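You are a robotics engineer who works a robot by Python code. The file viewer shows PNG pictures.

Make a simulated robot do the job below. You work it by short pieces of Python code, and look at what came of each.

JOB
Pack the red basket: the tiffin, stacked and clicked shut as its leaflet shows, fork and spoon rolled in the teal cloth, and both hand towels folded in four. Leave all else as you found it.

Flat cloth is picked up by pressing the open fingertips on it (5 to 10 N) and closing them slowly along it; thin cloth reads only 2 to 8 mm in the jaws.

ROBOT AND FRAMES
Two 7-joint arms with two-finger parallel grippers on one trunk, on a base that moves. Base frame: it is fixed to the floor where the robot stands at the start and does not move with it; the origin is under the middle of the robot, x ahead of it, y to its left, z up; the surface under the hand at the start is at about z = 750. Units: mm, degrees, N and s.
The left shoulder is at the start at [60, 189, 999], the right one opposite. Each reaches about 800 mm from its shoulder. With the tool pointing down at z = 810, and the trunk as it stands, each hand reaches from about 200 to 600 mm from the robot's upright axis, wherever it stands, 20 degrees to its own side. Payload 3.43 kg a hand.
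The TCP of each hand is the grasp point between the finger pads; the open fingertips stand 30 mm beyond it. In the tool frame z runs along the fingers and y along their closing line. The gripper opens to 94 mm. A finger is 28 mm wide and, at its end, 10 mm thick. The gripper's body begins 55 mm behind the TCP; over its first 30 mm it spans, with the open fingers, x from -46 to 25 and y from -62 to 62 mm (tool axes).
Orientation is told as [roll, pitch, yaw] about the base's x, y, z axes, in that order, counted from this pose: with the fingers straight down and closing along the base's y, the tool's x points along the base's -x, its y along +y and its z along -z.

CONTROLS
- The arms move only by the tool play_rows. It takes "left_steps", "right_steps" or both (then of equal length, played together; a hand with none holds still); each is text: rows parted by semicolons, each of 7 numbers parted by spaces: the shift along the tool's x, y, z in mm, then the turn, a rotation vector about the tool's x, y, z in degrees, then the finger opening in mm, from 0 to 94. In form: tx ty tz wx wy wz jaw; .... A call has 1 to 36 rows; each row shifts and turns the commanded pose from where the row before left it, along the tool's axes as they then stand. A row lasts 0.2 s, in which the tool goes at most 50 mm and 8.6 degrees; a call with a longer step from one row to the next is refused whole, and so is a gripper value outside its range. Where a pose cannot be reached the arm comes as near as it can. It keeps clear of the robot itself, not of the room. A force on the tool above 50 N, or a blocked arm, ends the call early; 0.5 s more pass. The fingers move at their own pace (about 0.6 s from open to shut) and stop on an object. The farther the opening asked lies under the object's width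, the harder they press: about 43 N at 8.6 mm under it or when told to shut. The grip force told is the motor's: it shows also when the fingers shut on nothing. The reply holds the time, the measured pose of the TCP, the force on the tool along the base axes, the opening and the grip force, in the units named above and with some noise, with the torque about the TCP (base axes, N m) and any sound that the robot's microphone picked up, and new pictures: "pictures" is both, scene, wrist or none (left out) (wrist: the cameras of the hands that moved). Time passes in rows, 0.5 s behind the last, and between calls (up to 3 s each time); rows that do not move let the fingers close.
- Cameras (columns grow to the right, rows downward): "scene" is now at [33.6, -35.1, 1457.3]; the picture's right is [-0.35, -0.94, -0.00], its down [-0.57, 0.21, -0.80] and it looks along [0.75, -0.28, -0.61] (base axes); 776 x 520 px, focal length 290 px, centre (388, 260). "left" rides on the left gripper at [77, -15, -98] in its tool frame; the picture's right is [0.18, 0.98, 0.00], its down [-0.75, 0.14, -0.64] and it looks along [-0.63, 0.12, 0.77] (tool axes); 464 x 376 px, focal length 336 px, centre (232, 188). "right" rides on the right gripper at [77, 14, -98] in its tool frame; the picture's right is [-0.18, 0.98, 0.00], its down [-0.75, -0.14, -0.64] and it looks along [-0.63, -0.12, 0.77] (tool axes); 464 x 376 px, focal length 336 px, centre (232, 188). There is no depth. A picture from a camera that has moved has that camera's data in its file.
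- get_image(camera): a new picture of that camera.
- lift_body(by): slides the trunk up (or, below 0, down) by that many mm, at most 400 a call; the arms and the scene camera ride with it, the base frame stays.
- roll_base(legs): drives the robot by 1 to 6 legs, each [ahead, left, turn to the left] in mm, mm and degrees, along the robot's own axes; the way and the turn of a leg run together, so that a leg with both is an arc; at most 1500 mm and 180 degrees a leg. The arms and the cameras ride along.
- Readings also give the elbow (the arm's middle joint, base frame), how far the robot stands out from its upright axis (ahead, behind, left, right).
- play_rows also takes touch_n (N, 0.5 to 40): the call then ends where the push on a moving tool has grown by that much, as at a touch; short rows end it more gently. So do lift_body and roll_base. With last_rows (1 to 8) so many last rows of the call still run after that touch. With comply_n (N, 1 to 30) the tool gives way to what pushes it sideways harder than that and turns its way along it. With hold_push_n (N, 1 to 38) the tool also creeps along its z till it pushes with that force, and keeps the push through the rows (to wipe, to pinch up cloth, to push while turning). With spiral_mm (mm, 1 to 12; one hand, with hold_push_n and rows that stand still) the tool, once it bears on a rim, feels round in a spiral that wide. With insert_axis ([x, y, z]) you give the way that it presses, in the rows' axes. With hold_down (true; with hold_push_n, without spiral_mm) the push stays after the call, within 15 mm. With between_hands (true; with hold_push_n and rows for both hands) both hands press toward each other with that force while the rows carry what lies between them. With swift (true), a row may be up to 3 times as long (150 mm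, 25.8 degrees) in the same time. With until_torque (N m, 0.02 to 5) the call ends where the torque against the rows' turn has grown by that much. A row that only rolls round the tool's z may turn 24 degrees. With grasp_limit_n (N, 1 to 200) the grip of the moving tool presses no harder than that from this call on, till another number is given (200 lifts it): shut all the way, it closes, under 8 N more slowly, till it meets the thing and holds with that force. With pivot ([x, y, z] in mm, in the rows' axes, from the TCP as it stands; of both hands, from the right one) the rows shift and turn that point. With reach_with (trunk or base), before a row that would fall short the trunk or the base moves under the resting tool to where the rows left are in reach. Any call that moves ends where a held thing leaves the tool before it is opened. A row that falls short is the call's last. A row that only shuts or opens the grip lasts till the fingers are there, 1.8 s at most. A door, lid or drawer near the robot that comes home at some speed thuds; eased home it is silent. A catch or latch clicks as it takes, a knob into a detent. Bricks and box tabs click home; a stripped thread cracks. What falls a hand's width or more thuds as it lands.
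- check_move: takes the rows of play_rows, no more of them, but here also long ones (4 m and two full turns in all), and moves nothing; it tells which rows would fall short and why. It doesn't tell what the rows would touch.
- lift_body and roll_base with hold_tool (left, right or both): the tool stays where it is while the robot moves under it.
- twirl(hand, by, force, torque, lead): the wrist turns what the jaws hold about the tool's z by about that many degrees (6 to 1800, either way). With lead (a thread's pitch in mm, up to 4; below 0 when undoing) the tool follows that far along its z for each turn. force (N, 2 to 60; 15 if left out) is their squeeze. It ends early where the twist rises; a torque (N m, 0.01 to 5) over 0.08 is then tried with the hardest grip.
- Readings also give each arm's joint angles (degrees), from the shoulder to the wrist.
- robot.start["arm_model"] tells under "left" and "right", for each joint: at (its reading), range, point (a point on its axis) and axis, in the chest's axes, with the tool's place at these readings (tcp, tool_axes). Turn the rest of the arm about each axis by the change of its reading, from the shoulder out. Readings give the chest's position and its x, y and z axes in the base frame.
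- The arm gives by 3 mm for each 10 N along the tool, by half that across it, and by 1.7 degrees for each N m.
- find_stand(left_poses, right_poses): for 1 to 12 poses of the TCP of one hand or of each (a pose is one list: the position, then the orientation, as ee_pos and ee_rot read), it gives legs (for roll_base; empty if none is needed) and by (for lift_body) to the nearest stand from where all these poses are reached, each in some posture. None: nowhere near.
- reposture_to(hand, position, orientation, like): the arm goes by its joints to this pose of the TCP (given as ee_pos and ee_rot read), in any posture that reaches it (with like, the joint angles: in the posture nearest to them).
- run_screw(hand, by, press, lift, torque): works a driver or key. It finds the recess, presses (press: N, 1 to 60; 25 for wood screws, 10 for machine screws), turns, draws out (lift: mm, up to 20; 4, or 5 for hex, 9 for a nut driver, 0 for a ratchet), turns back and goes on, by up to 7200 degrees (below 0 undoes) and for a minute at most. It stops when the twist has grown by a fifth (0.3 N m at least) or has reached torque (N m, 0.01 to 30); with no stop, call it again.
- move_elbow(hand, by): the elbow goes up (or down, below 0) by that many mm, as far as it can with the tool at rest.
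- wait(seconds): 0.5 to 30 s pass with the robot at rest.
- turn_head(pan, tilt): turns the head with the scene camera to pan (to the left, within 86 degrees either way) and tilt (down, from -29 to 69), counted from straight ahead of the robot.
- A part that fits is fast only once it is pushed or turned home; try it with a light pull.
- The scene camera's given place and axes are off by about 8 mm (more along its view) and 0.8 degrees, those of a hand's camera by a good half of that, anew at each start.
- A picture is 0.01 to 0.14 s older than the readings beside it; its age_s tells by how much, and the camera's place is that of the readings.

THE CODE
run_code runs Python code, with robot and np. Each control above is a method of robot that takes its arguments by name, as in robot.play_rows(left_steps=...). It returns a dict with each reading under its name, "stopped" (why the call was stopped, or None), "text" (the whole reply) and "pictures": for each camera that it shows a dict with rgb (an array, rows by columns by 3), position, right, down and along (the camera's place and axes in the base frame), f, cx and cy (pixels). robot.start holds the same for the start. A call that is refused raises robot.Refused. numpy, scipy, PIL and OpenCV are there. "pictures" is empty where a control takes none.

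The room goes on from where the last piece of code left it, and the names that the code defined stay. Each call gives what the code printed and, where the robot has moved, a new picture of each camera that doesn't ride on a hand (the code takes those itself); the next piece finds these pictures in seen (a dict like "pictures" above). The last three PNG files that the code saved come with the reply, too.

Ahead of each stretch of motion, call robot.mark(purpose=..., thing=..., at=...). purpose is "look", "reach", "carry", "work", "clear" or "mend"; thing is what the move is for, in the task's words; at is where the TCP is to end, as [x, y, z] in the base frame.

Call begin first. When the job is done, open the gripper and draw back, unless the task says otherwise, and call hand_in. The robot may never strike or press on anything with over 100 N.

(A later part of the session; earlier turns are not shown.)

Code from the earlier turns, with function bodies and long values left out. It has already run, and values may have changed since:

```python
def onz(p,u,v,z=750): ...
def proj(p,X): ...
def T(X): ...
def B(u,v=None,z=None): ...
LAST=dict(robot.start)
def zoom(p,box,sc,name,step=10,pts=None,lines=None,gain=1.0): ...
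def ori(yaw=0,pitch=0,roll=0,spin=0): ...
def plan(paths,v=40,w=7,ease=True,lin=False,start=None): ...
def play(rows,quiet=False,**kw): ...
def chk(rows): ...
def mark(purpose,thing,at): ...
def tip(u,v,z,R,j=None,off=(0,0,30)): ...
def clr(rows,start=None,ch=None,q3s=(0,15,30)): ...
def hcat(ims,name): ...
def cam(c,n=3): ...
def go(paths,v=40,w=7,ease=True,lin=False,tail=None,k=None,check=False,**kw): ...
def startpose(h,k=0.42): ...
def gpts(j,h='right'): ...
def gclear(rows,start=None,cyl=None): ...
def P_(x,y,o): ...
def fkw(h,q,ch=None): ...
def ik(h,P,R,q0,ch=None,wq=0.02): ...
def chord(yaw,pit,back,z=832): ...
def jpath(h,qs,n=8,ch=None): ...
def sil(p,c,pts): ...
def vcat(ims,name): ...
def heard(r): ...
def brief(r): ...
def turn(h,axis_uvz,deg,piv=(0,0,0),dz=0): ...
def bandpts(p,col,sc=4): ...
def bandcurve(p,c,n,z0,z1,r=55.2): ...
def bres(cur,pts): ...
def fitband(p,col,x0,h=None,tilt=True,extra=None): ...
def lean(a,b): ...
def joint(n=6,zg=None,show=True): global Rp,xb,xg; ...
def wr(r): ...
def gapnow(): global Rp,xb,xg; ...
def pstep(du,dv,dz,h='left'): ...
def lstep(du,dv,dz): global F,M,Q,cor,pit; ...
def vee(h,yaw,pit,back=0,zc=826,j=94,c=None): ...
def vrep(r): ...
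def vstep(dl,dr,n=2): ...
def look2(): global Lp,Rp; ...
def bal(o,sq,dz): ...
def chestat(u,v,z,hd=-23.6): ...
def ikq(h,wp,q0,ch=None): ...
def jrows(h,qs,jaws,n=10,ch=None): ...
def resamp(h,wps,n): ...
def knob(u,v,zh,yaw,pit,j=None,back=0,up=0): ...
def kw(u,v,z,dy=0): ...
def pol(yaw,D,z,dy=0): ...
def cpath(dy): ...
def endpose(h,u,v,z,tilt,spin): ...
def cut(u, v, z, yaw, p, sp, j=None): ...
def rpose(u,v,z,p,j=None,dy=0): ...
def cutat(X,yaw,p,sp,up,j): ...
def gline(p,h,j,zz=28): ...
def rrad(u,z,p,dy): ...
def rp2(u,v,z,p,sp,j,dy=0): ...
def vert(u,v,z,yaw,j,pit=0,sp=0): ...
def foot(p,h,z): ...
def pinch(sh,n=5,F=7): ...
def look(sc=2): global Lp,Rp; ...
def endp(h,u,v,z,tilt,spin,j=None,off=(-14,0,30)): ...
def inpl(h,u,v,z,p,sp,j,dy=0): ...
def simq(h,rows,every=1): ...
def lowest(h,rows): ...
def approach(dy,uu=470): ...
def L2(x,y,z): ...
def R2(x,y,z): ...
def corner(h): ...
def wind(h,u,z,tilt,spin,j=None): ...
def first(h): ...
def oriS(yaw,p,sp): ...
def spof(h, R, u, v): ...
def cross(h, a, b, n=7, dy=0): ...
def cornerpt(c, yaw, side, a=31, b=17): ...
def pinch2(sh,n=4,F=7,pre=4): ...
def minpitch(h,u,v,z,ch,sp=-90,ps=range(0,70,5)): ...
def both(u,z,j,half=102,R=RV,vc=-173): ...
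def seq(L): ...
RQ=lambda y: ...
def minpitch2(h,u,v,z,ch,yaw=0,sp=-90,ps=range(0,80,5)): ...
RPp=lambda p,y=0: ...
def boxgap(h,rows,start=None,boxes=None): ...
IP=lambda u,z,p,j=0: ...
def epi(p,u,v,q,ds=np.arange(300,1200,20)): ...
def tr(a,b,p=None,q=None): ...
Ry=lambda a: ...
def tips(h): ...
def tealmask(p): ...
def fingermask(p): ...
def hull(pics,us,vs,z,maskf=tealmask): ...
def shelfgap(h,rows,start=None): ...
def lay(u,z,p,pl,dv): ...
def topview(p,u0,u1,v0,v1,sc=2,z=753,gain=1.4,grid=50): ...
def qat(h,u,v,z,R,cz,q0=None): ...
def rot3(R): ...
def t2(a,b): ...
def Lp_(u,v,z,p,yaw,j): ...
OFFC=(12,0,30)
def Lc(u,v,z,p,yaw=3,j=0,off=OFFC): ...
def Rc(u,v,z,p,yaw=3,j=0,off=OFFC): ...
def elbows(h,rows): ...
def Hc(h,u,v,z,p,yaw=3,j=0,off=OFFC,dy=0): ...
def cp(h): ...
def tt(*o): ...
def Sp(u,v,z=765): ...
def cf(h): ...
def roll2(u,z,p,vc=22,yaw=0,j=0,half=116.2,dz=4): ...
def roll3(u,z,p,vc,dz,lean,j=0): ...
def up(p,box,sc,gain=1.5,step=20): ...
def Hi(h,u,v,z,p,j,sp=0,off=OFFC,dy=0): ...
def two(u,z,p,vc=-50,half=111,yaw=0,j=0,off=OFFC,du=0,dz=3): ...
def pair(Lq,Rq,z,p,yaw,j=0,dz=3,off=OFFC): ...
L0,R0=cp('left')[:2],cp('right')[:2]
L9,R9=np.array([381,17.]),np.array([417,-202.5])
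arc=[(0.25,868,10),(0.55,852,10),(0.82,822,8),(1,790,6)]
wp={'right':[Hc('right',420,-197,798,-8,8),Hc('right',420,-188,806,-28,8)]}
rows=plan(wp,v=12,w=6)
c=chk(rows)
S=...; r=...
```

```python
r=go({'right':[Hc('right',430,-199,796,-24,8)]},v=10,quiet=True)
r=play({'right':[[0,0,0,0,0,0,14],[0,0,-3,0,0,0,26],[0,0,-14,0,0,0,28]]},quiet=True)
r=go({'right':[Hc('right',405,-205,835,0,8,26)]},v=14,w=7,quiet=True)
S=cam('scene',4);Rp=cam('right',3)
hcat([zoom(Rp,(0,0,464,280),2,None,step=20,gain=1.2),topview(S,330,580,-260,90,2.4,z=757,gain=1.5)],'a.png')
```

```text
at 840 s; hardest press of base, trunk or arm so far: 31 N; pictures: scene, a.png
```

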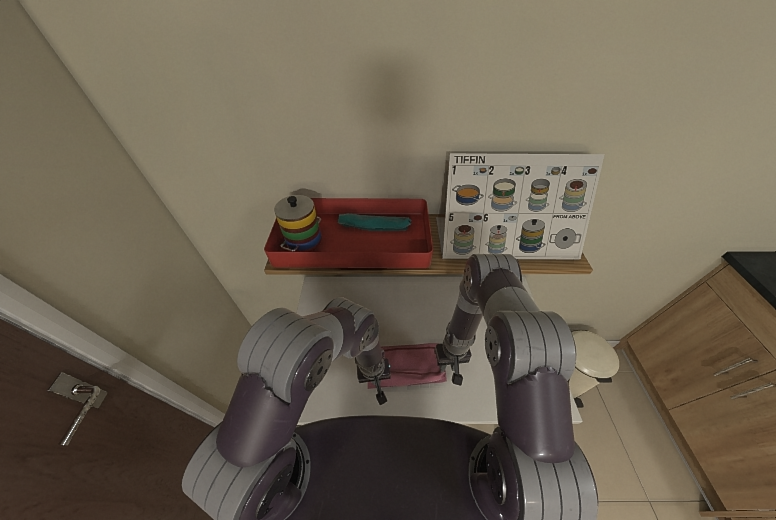

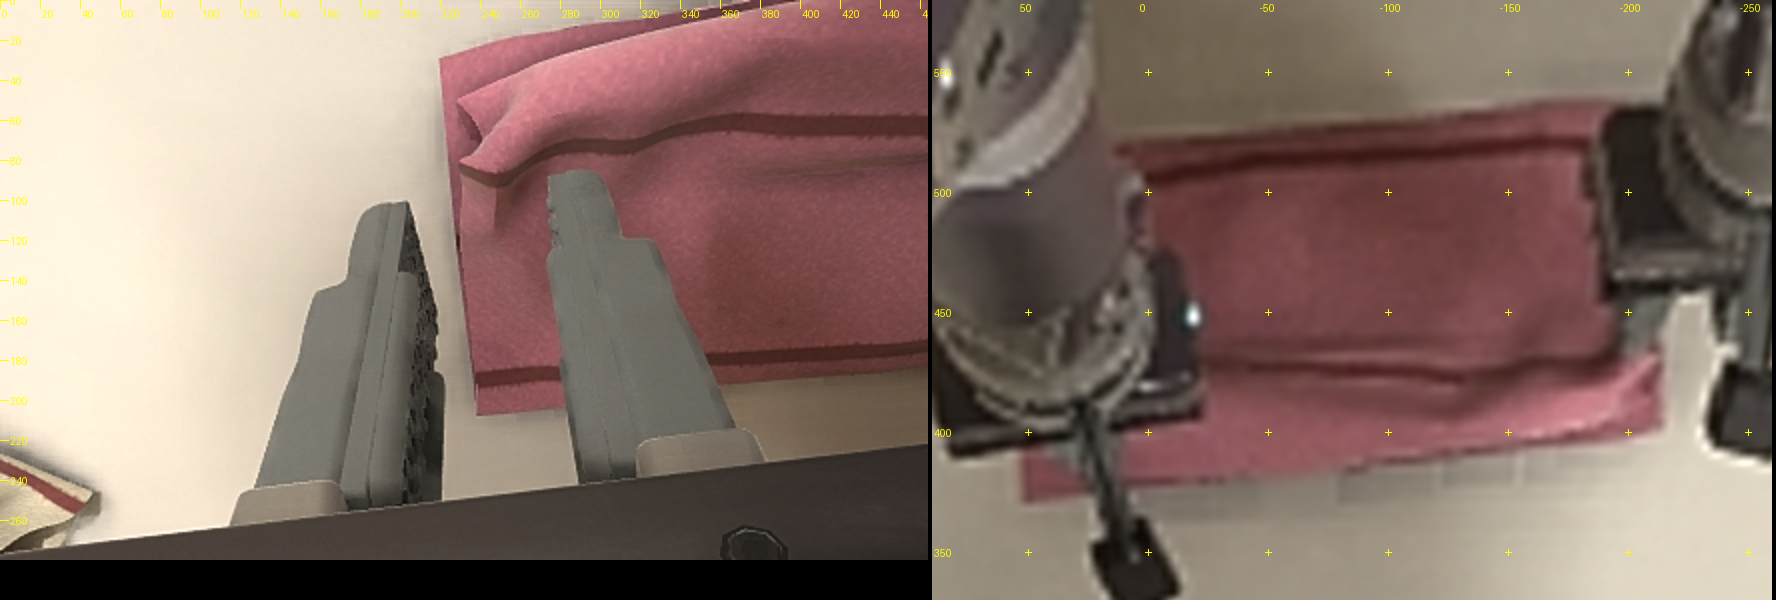

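```python
Rp=cam('right',10);Lp=cam('left',4)
hcat([zoom(Rp,(205,0,335,125),8,None,step=10,gain=1.3),zoom(Lp,(0,0,330,200),2.4,None,step=20,gain=1.6)],'a.png')
for px in [(220,29),(228,49),(240,66),(230,82),(238,207),(237,188)]: print(px,[T(onz(Rp,*px,z)).round().tolist() for z in (755,765,775)])
```

```text
(220, 29) [[402.0, -215.0, 755.0], [399.0, -215.0, 765.0], [396.0, -214.0, 775.0]]
(228, 49) [[413.0, -211.0, 755.0], [410.0, -211.0, 765.0], [406.0, -211.0, 775.0]]
(240, 66) [[423.0, -204.0, 755.0], [420.0, -204.0, 765.0], [416.0, -204.0, 775.0]]
(230, 82) [[433.0, -211.0, 755.0], [429.0, -211.0, 765.0], [425.0, -210.0, 775.0]]
(238, 207) [[541.0, -209.0, 755.0], [532.0, -209.0, 765.0], [522.0, -209.0, 775.0]]
(237, 188) [[520.0, -209.0, 755.0], [512.0, -209.0, 765.0], [503.0, -209.0, 775.0]]
at 840 s; hardest press of base, trunk or arm so far: 31 N; pictures: a.png
```

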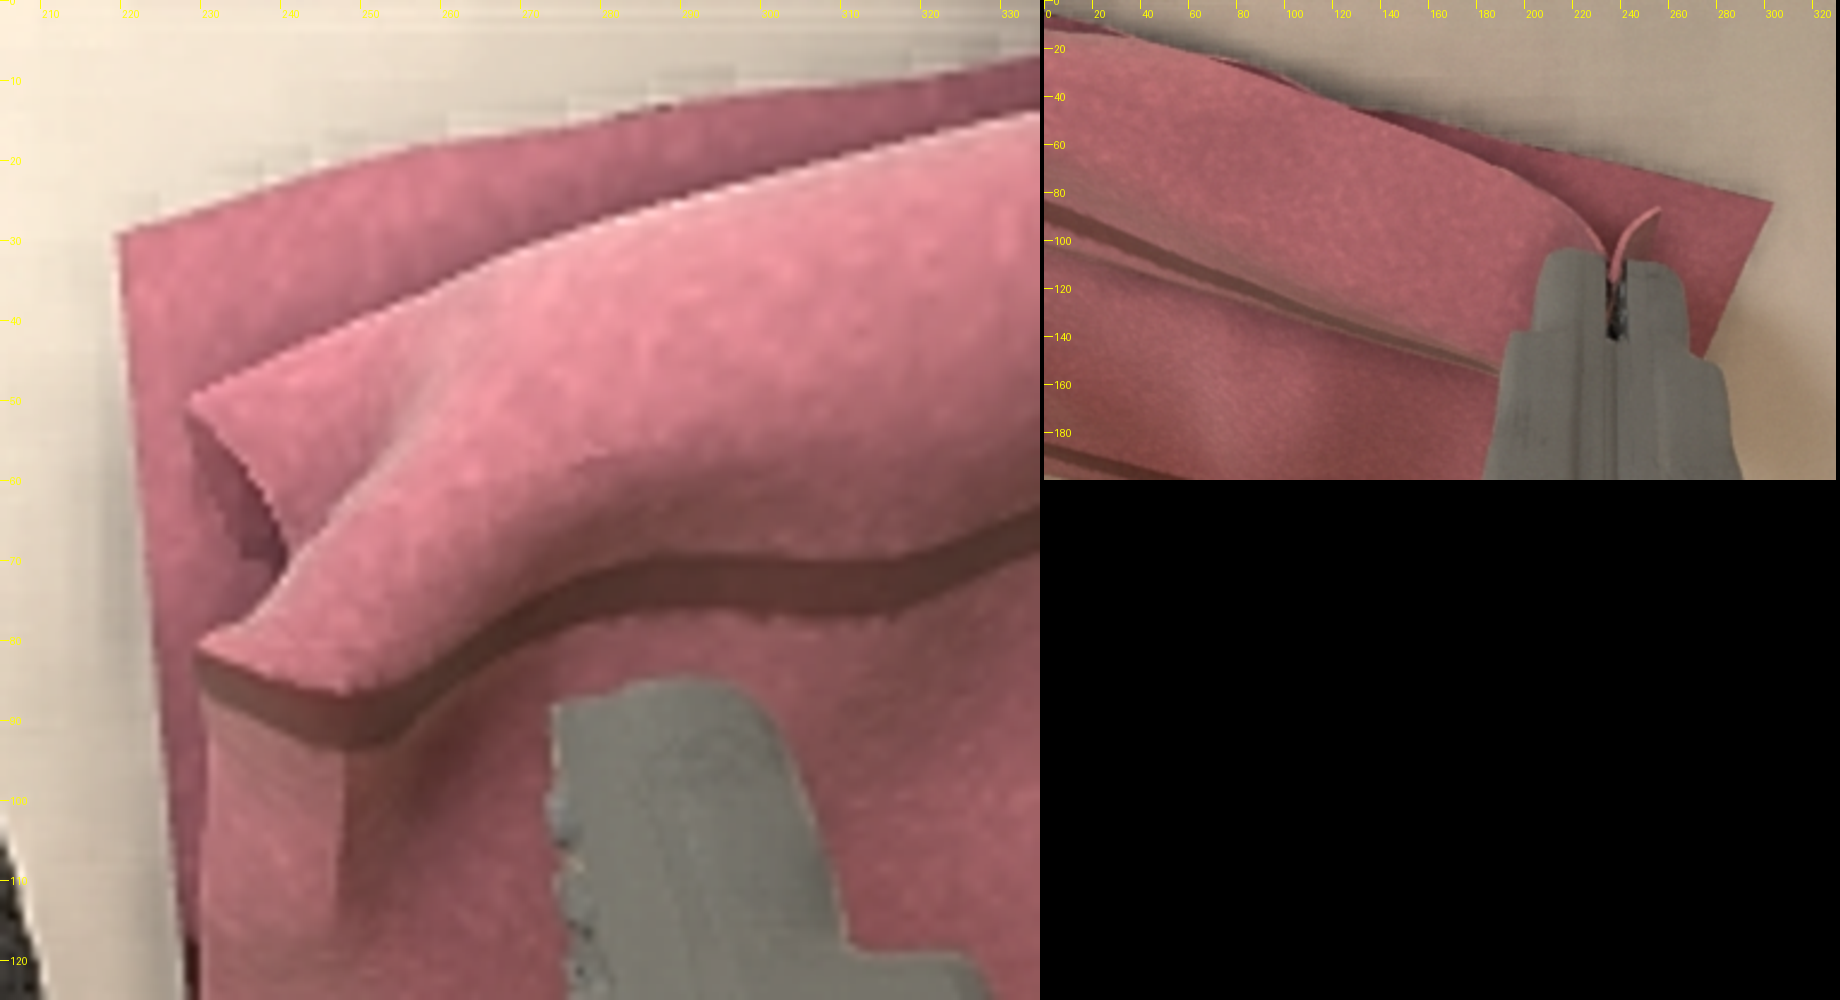

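```python
c=T(onz(Lp,303,84,757));e=T(onz(Lp,130,45,757));print(c,e)
ed=(e-c)[:2]/np.linalg.norm((e-c)[:2]);sd=np.array([-ed[1],ed[0]]);sd*=np.sign(sd[0])
g=c[:2]+ed*30+sd*4;print(g,cp('left'))
mark('work','pink towel, first fold',(g[0]+10,g[1],795))
r=go({'left':[Hc('left',g[0],g[1],775,4,7),Hc('left',g[0],g[1],764,2,7)]},v=10,quiet=True)
r=play({'left':[[0,0,0,0,0,0,14],[0,0,-2,0,0,0,28],[0,0,-12,0,0,0,30]]},quiet=True)
mark('clear','pink towel',(420,90,870))
r=go({'left':[Hc('left',385,40,815,0,5,30),Hc('left',400,110,850,0,-10,30)],'right':[Hc('right',405,-230,842,0,8,30),Hc('right',405,-275,850,0,10,30)]},v=24,quiet=True)
S=cam('scene',6)
topview(S,330,600,-260,100,3,z=760,gain=1.5).save('a.png')
```

```text
[375.7  46.5 757. ] [387.4 -38.2 757. ]
[383.8  17.3] [381.5  16.3 791.4]
at 845 s; hardest press of base, trunk or arm so far: 31 N; pictures: scene, a.png
```

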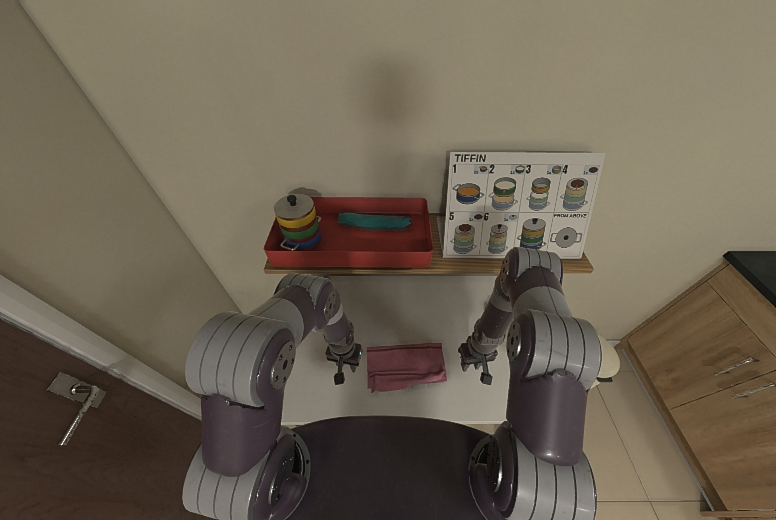

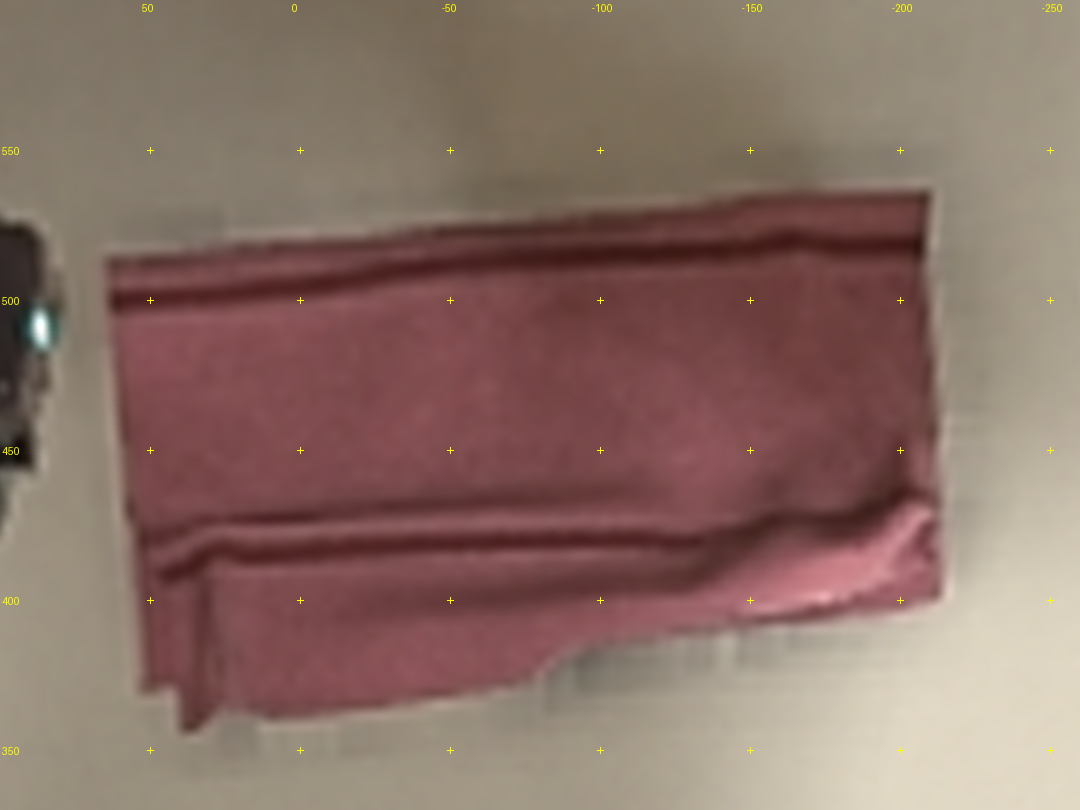

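```python
for cz in (1312,1360,1410):
    ch=chestat(35,-23,cz)
    print(cz,'left',[minpitch2('left',690,v,z,ch,0,0,range(0,60,2)) for v,z in ((100,1320),(168,1250),(100,1180),(25,1120))],
      'right',[minpitch2('right',690,v,z,ch,0,0,range(0,60,2)) for v,z in ((-120,1320),(-120,1250),(-55,1180),(15,1120))])
print(LAST['chest position'],LAST['trunk travel left (down, up)'])
```

```text
1312 left [26, 20, 14, 12] right [26, 20, 16, 18]
1360 left [22, 16, 12, 10] right [22, 16, 14, 16]
1410 left [18, 12, 8, 10] right [18, 14, 12, 14]
[28.2, -36.6, 1303.6] [-884.0, 106.0]
at 845 s; hardest press of base, trunk or arm so far: 31 N; pictures: none, as the robot has not moved
```

```python
mark('reach','pink towel, middle',(452,-80,785))
wp={'left':[Hc('left',410,20,845,3,0,34,(0,0,30)),tip(435,-70,825,ori(6,9),34),tip(445,-81,800,ori(6,11),34)]}
rows=plan(wp,v=26,w=5);c=chk(rows);clr(rows);simq('left',rows['left'],1)
```

```text
10 rows: every row is in reach
left clear min 140 at row 0 of 10, end 156; wrist dist max 478
left [[1, 10, 2], [2, 10, 9], [1, 9, 16], [0, 10, 24], [-6, 11, 36], [-12, 13, 47], [-16, 16, 56], [-20, 18, 62], [-23, 19, 67], [-25, 19, 69]] [-40, 60, 66, 28, -25, 19, 69]
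at 845 s; hardest press of base, trunk or arm so far: 31 N; pictures: scene
```

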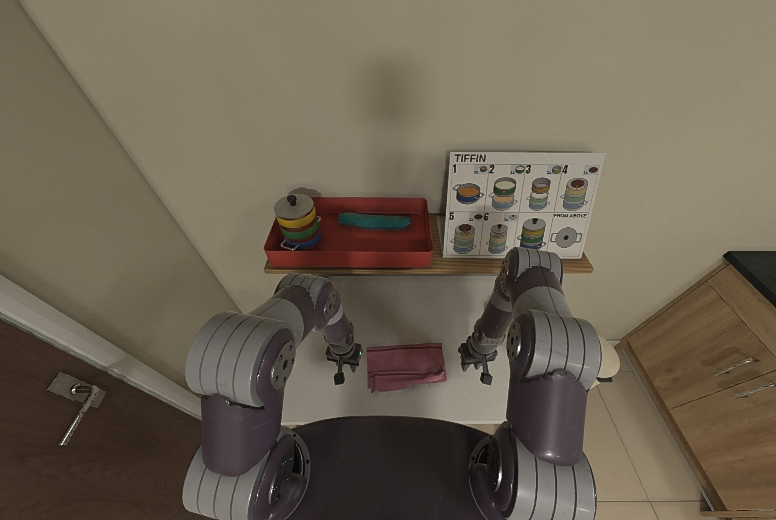

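```python
r=play(rows)
Lp=cam('left',4);S=cam('scene',3)
hcat([zoom(Lp,(0,0,464,280),2,None,step=20,gain=1.5),topview(Lp,380,600,-240,90,2.6,z=761,gain=1.5)],'a.png')
print([np.round(proj(S,B(*tips('left')))).tolist()])
zoom(S,(350,330,460,400),8,'b.png',step=10,gain=1.5,pts=[proj(S,B(*tips('left')))])
```

```text
left uvz [440.1 -81.5 828.6] rot [  0.3 -11.    6. ] F [ 0.3 -0.6  0. ] Tq [0.07, 0.05, 0.02] gap 34.0 grip 0.1 q [-39.8, 60.6, 65.4, 28.8, -25.3, 19.4, 69.5] elb [ 287.6    8.6 1261. ]
  >> left joints allow a turn about the tool's z of: [300.0, -110.0]
  >> hardest press of base, trunk or arm so far: 31 N
  >> stops so far: 3, the hardest at 79 N
[[407.0, 362.0]]
at 848 s; hardest press of base, trunk or arm so far: 31 N; pictures: scene, a.png, b.png
```

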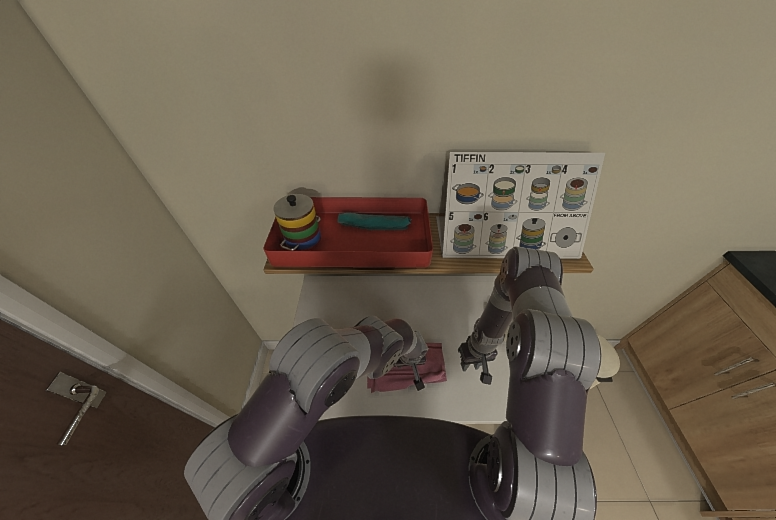

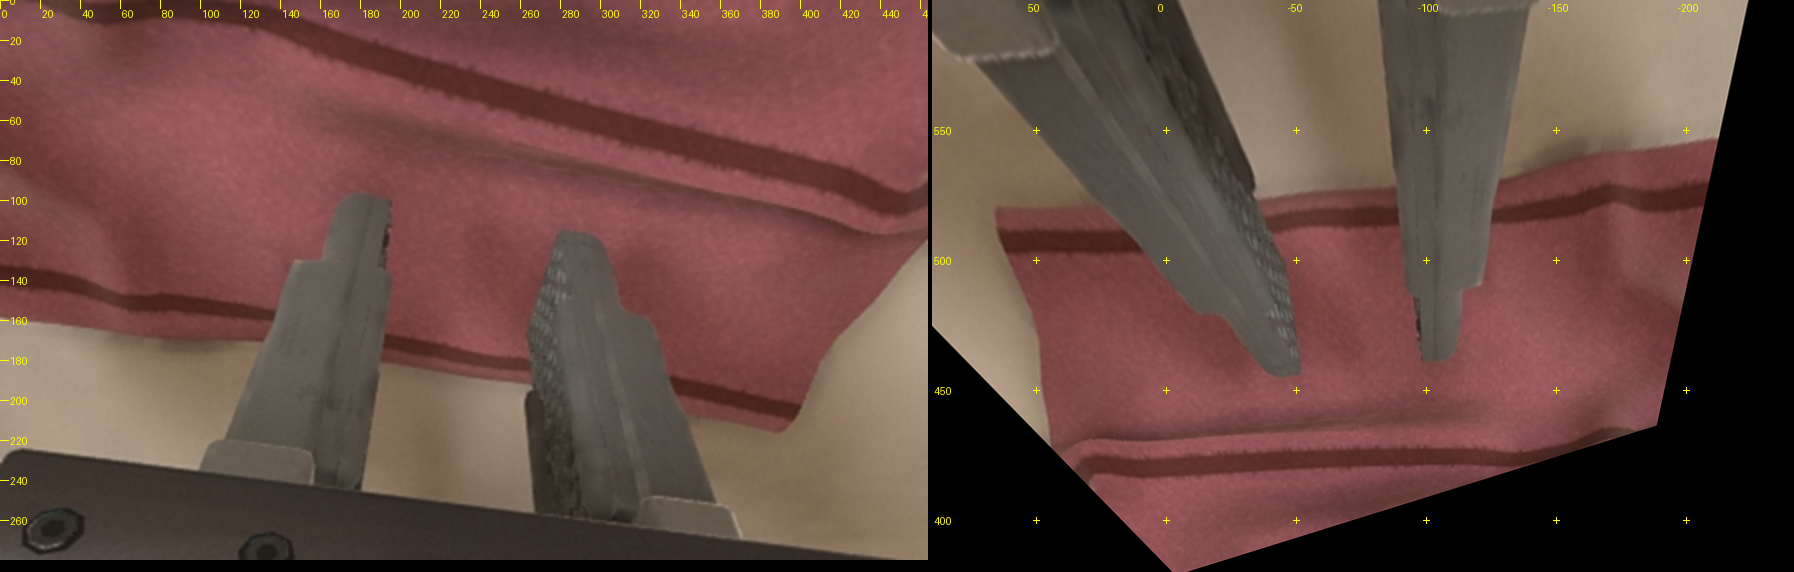

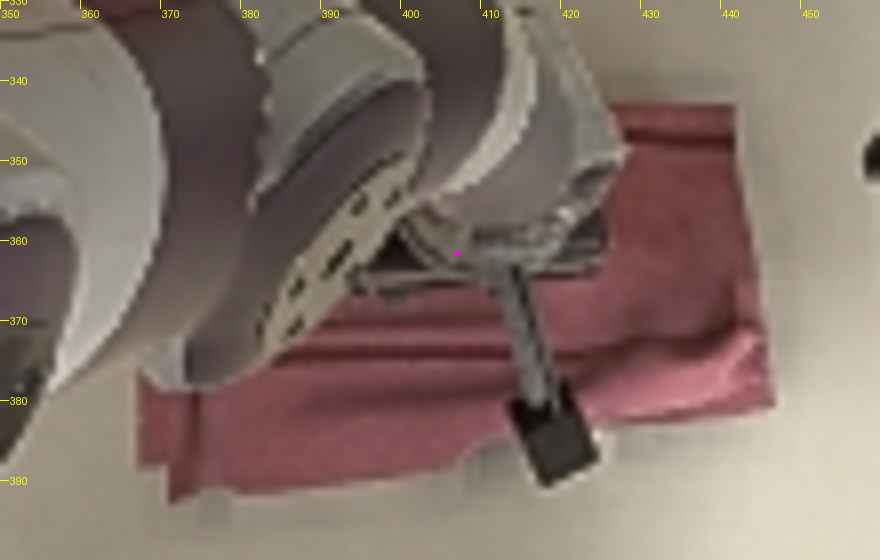

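```python
r=go({'left':[tip(454,-83.5,778,ori(6,11),34),tip(457,-83.5,765,ori(6,11),34)]},v=14,quiet=True)
r=pinch2({'left':(0,0)},n=3,pre=3,F=8);brief(r)
mark('work','pink towel, second fold',(445,-60,960))
wp={'left':[tip(457,-83.5,790,ori(6,11),0),tip(457,-83,860,ori(6,11),0),tip(455,-75,940,ori(4,11),0)]}
r=go(wp,v=18,k=1,check=True);brief(r)
S=cam('scene',4);look()
zoom(S,(350,300,460,400),8,'b.png',step=10,gain=1.5)
```

```text
left [453.6 -85.  788.1] F [ 0.1 -0.8  5. ] Tq [0.05, 0.06, 0.0] gap 2.0 |  right [ 416.1 -273.   880.1] F [-0.3  0.4 -0.1] Tq [-0.06, -0.04, 0.0] gap 29.0 |[] 
left clear min 120 at row 11 of 12, end 120; wrist dist max 509
left uvz [447.8 -75.8 969.4] rot [  0.3 -11.1   4. ] F [ 0.4 -0.5 -0.3] Tq [0.03, 0.07, 0.02] gap 2.0 grip 43.1 q [-38.4, 27.7, 71.1, 50.3, -19.3, 23.9, 59.7] elb [ 274.7   26.2 1386.1]
  >> left joints allow a turn about the tool's z of: [260.0, -120.0]
  >> hardest press of base, trunk or arm so far: 31 N
  >> stops so far: 3, the hardest at 79 N
  left [447.8 -75.8 969.4] F [ 0.4 -0.5 -0.3] Tq [0.03, 0.07, 0.02] gap 2.0 |  right [ 416.2 -273.   880.1] F [-0.3  0.3  0.1] Tq [-0.05, -0.04, 0.0] gap 29.0 |[]
at 855 s; hardest press of base, trunk or arm so far: 31 N; pictures: scene, a.png, b.png
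```

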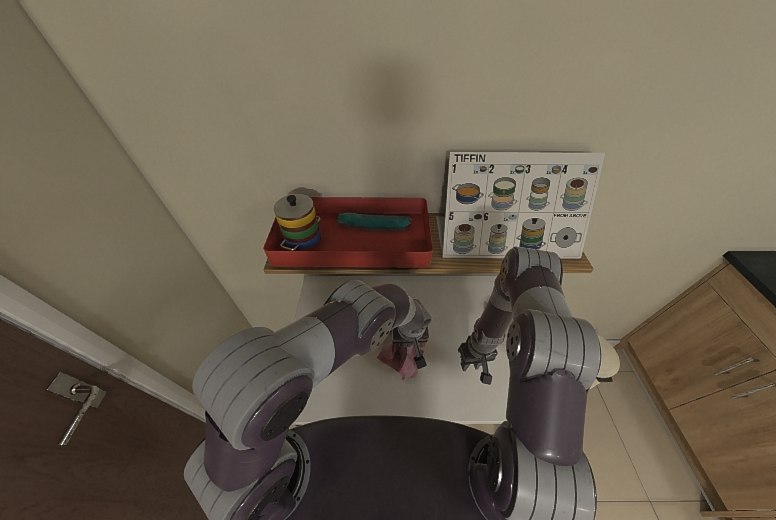

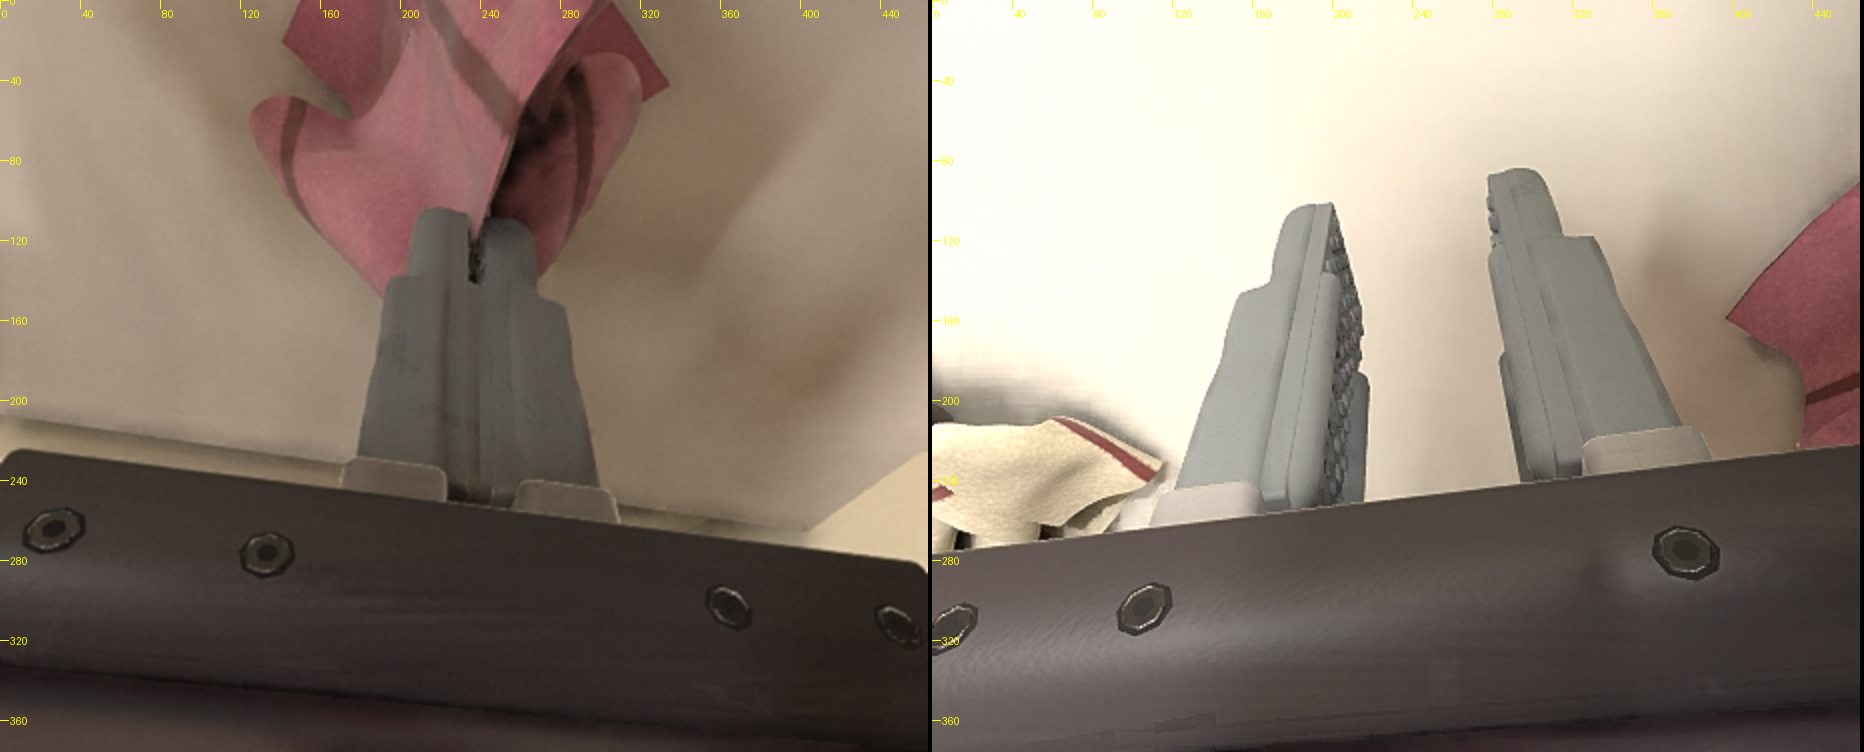

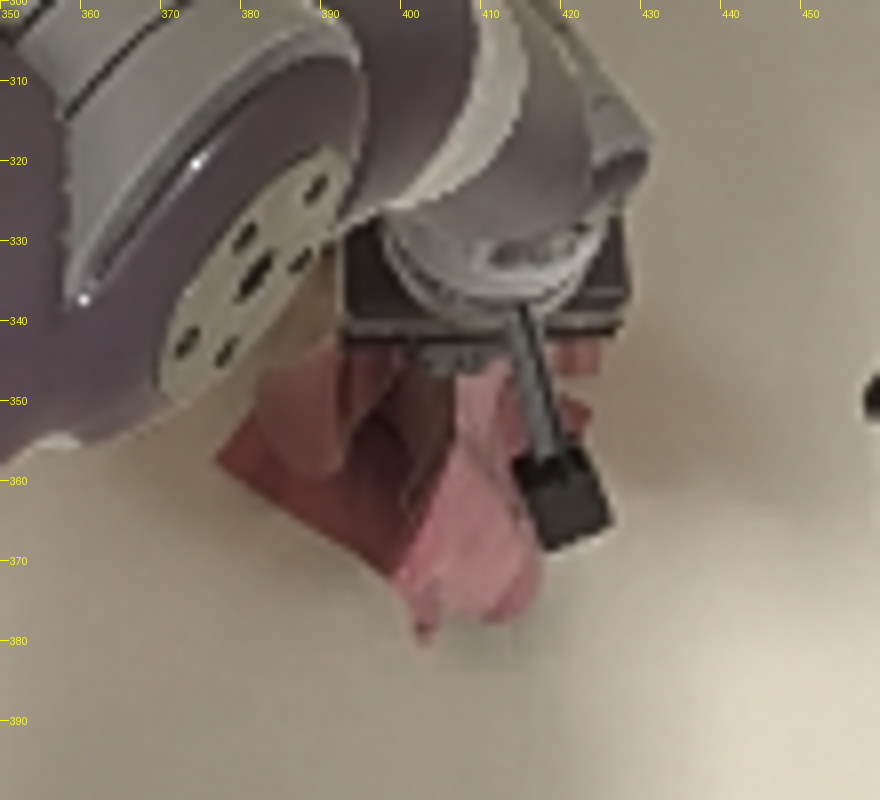

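```python
import inspect
from PIL import Image
S=robot.get_image(camera='scene')['pictures']['scene']
Image.fromarray(S['rgb']).resize((1552,1040),Image.LANCZOS).save('s.png')
look()
print(tips('left'),tips('right'))
```

```text
[453.5 -75.2 940. ] [ 416.2 -272.9  850.1]
at 855 s; hardest press of base, trunk or arm so far: 31 N; pictures: s.png, a.png
```

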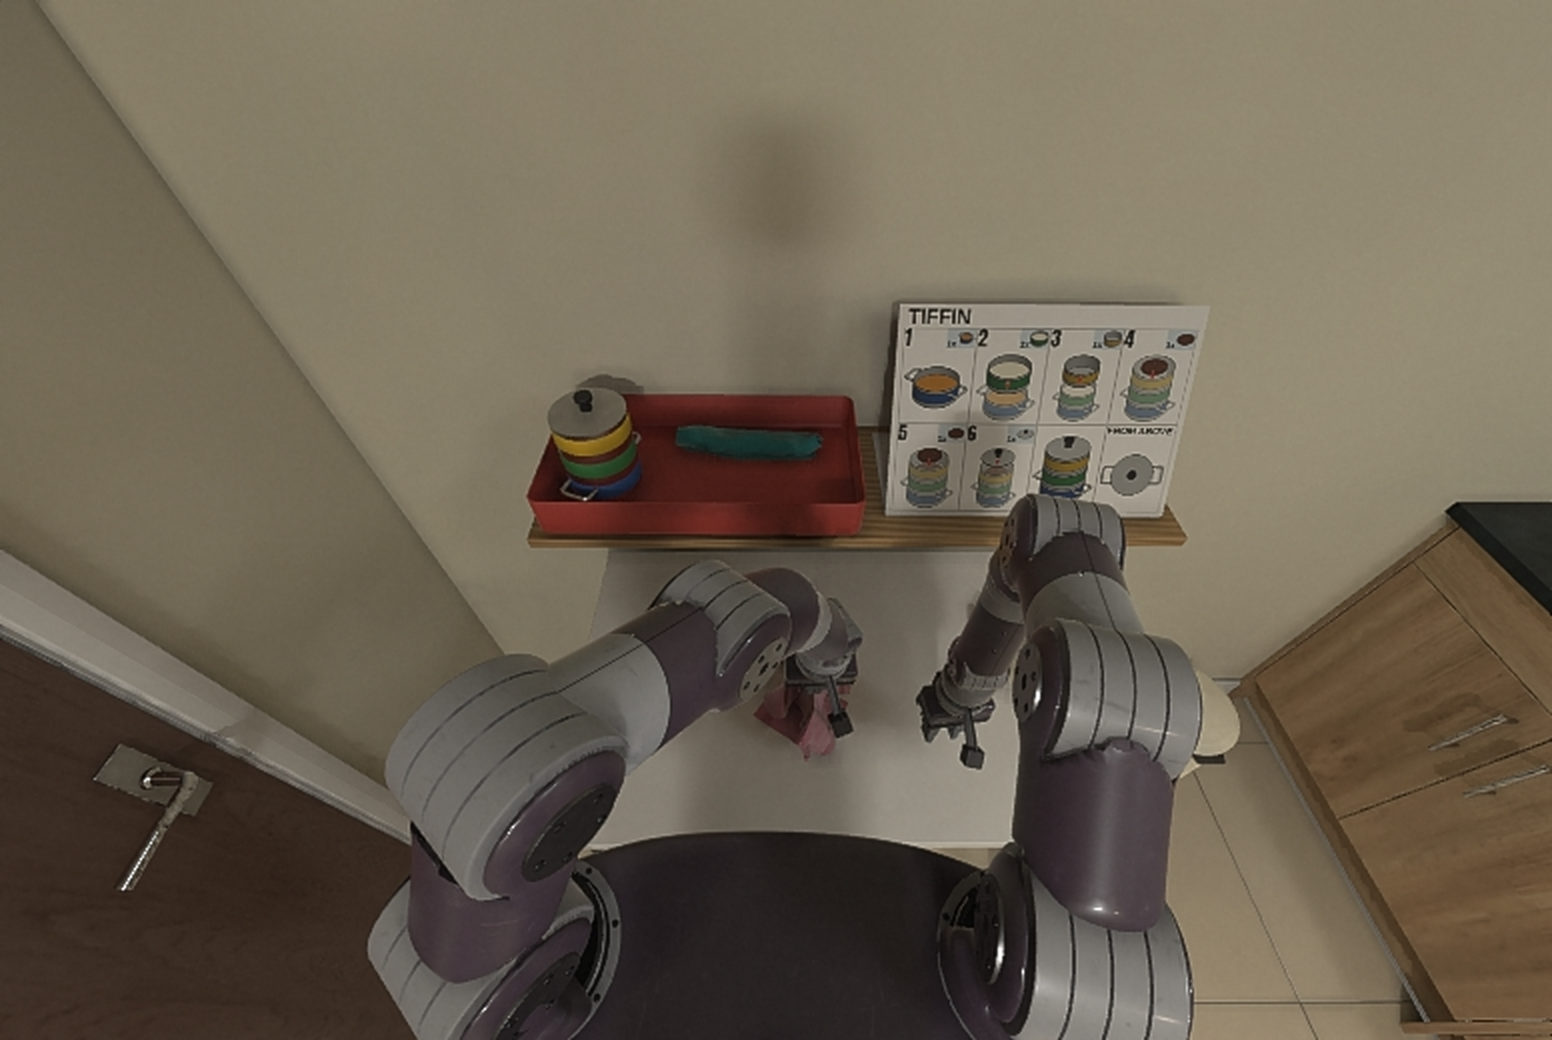

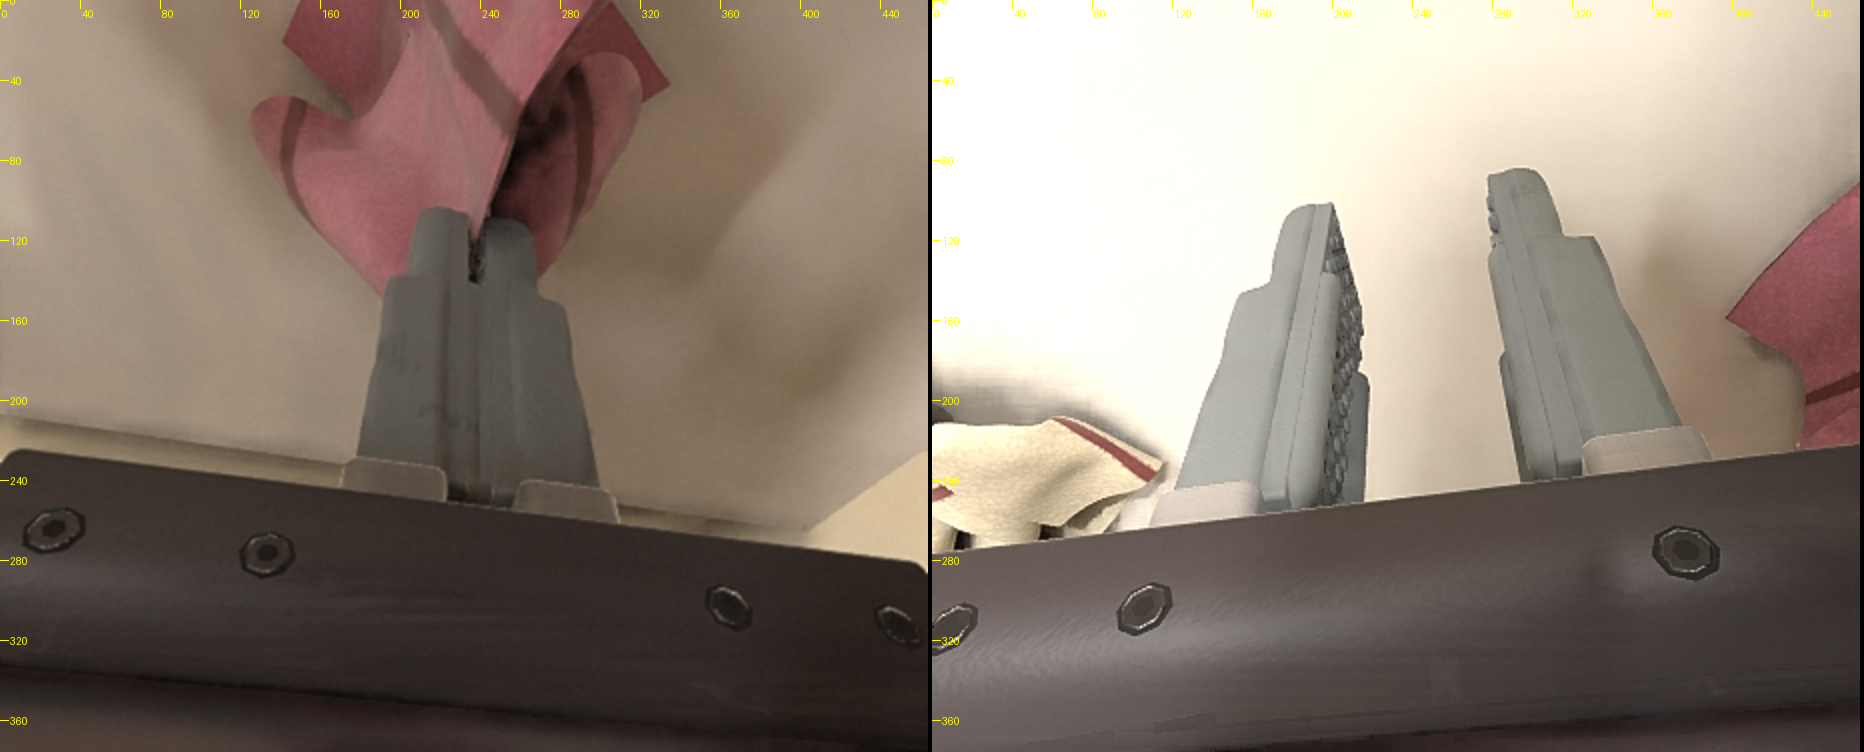

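```python
S=cam('scene',4)
zoom(S,(360,320,450,395),12,'s.png',step=10,gain=1.6)
tt((S,377.5,357),(Lp,335,42))
tt((Lp,141,21),(Rp,397,158))
print(T(onz(Lp,335,42,756)),T(onz(Lp,141,21,756)),T(onz(Rp,397,158,754)))
```

```text
[482.2  22.8 751.1] [2.1, 2.1]
[ 505.  -148.3  757.2] [4.2, 4.2]
[482.4  21.1 756. ] [ 510.3 -149.7  756. ] [ 502.2 -146.7  754. ]
at 855 s; hardest press of base, trunk or arm so far: 31 N; pictures: s.png
```

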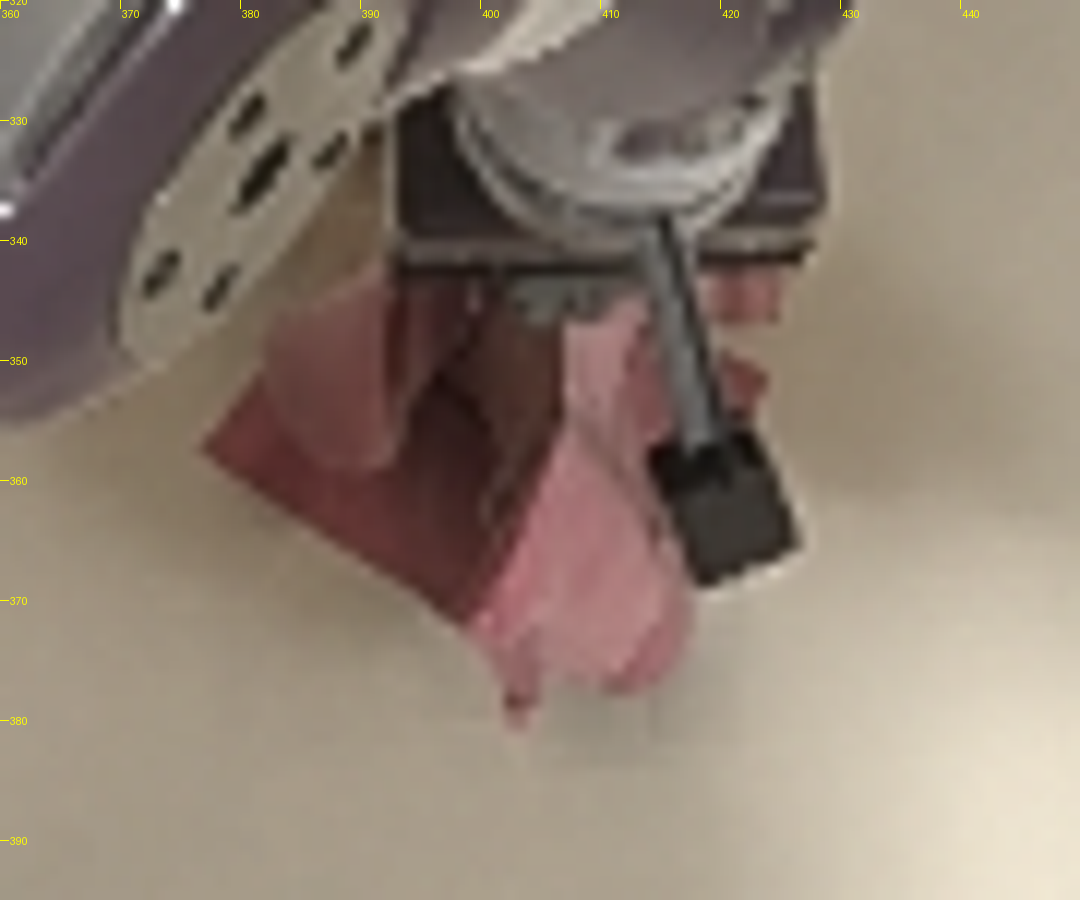

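```python
wp=[Hc('left',540,-68,915,24,0),Hc('left',615,-65,860,34,0),Hc('left',670,-65,795,38,0)]
rows=plan({'left':wp},v=30)
clr(rows);shelfgap('left',rows['left']);lowest('left',rows['left']);simq('left',rows['left']);chk(rows);elbows('left',rows['left'])
```

```text
left clear min 41 at row 7 of 10, end 48; wrist dist max 575
left gap to shelf [102, 80, 61, 47, 38, 42, 36, 41, 42, 44]
left lowest [935, 929, 920, 909, 893, 872, 850, 828, 804, 792]
left [[-19, 21, 57], [-18, 16, 52], [-12, 9, 42], [3, 6, 24], [4, 4, 21], [7, 3, 17], [9, 2, 15], [7, 3, 15], [5, 4, 17], [3, 6, 18]] [-21, 100, 25, 12, 3, 6, 18]
10 rows: every row is in reach
left elbow,wrist [[283, 31, 1382, 418, -70, 1168], [320, 55, 1343, 471, -21, 1129], [336, 65, 1249, 510, -10, 1054], [349, 68, 1159, 546, -10, 987]] [349, 68, 1159, 546, -10, 987]
at 855 s; hardest press of base, trunk or arm so far: 31 N; pictures: scene
```

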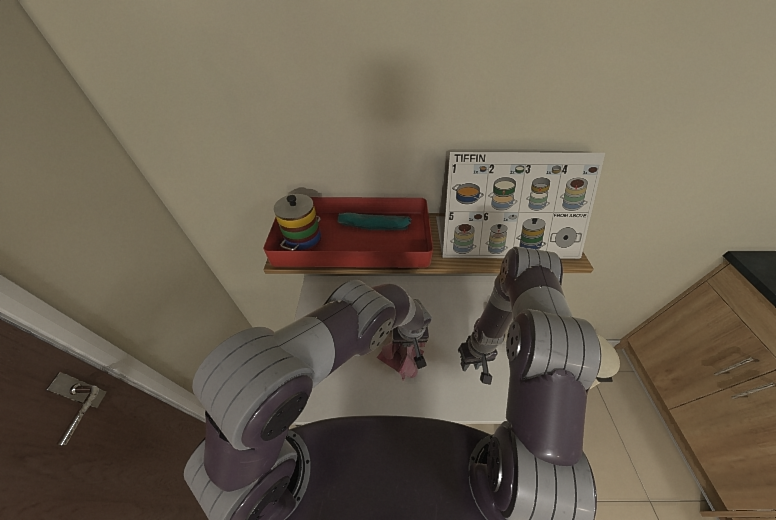

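```python
mark('mend','pink hand towel',(655,-62,820))
r=play(rows)
look();S=cam('scene',3)
topview(S,350,800,-300,150,2,755,1.5).save('s.png')
```

```text
left uvz [662.4 -57.4 825.1] rot [-16.1 -34.6   4.7] F [ 0.2 -1.8 -0.2] Tq [0.2, 0.03, 0.15] gap 2.0 grip 42.9 q [-21.4, 99.5, 24.4, 12.9, 4.9, 5.2, 16.5] elb [ 347.9   68.1 1162.9]
  >> left joints allow a turn about the tool's z of: [190.0, -310.0]
  >> hardest press of base, trunk or arm so far: 31 N
  >> stops so far: 3, the hardest at 79 N
at 858 s; hardest press of base, trunk or arm so far: 31 N; pictures: scene, a.png, s.png
```

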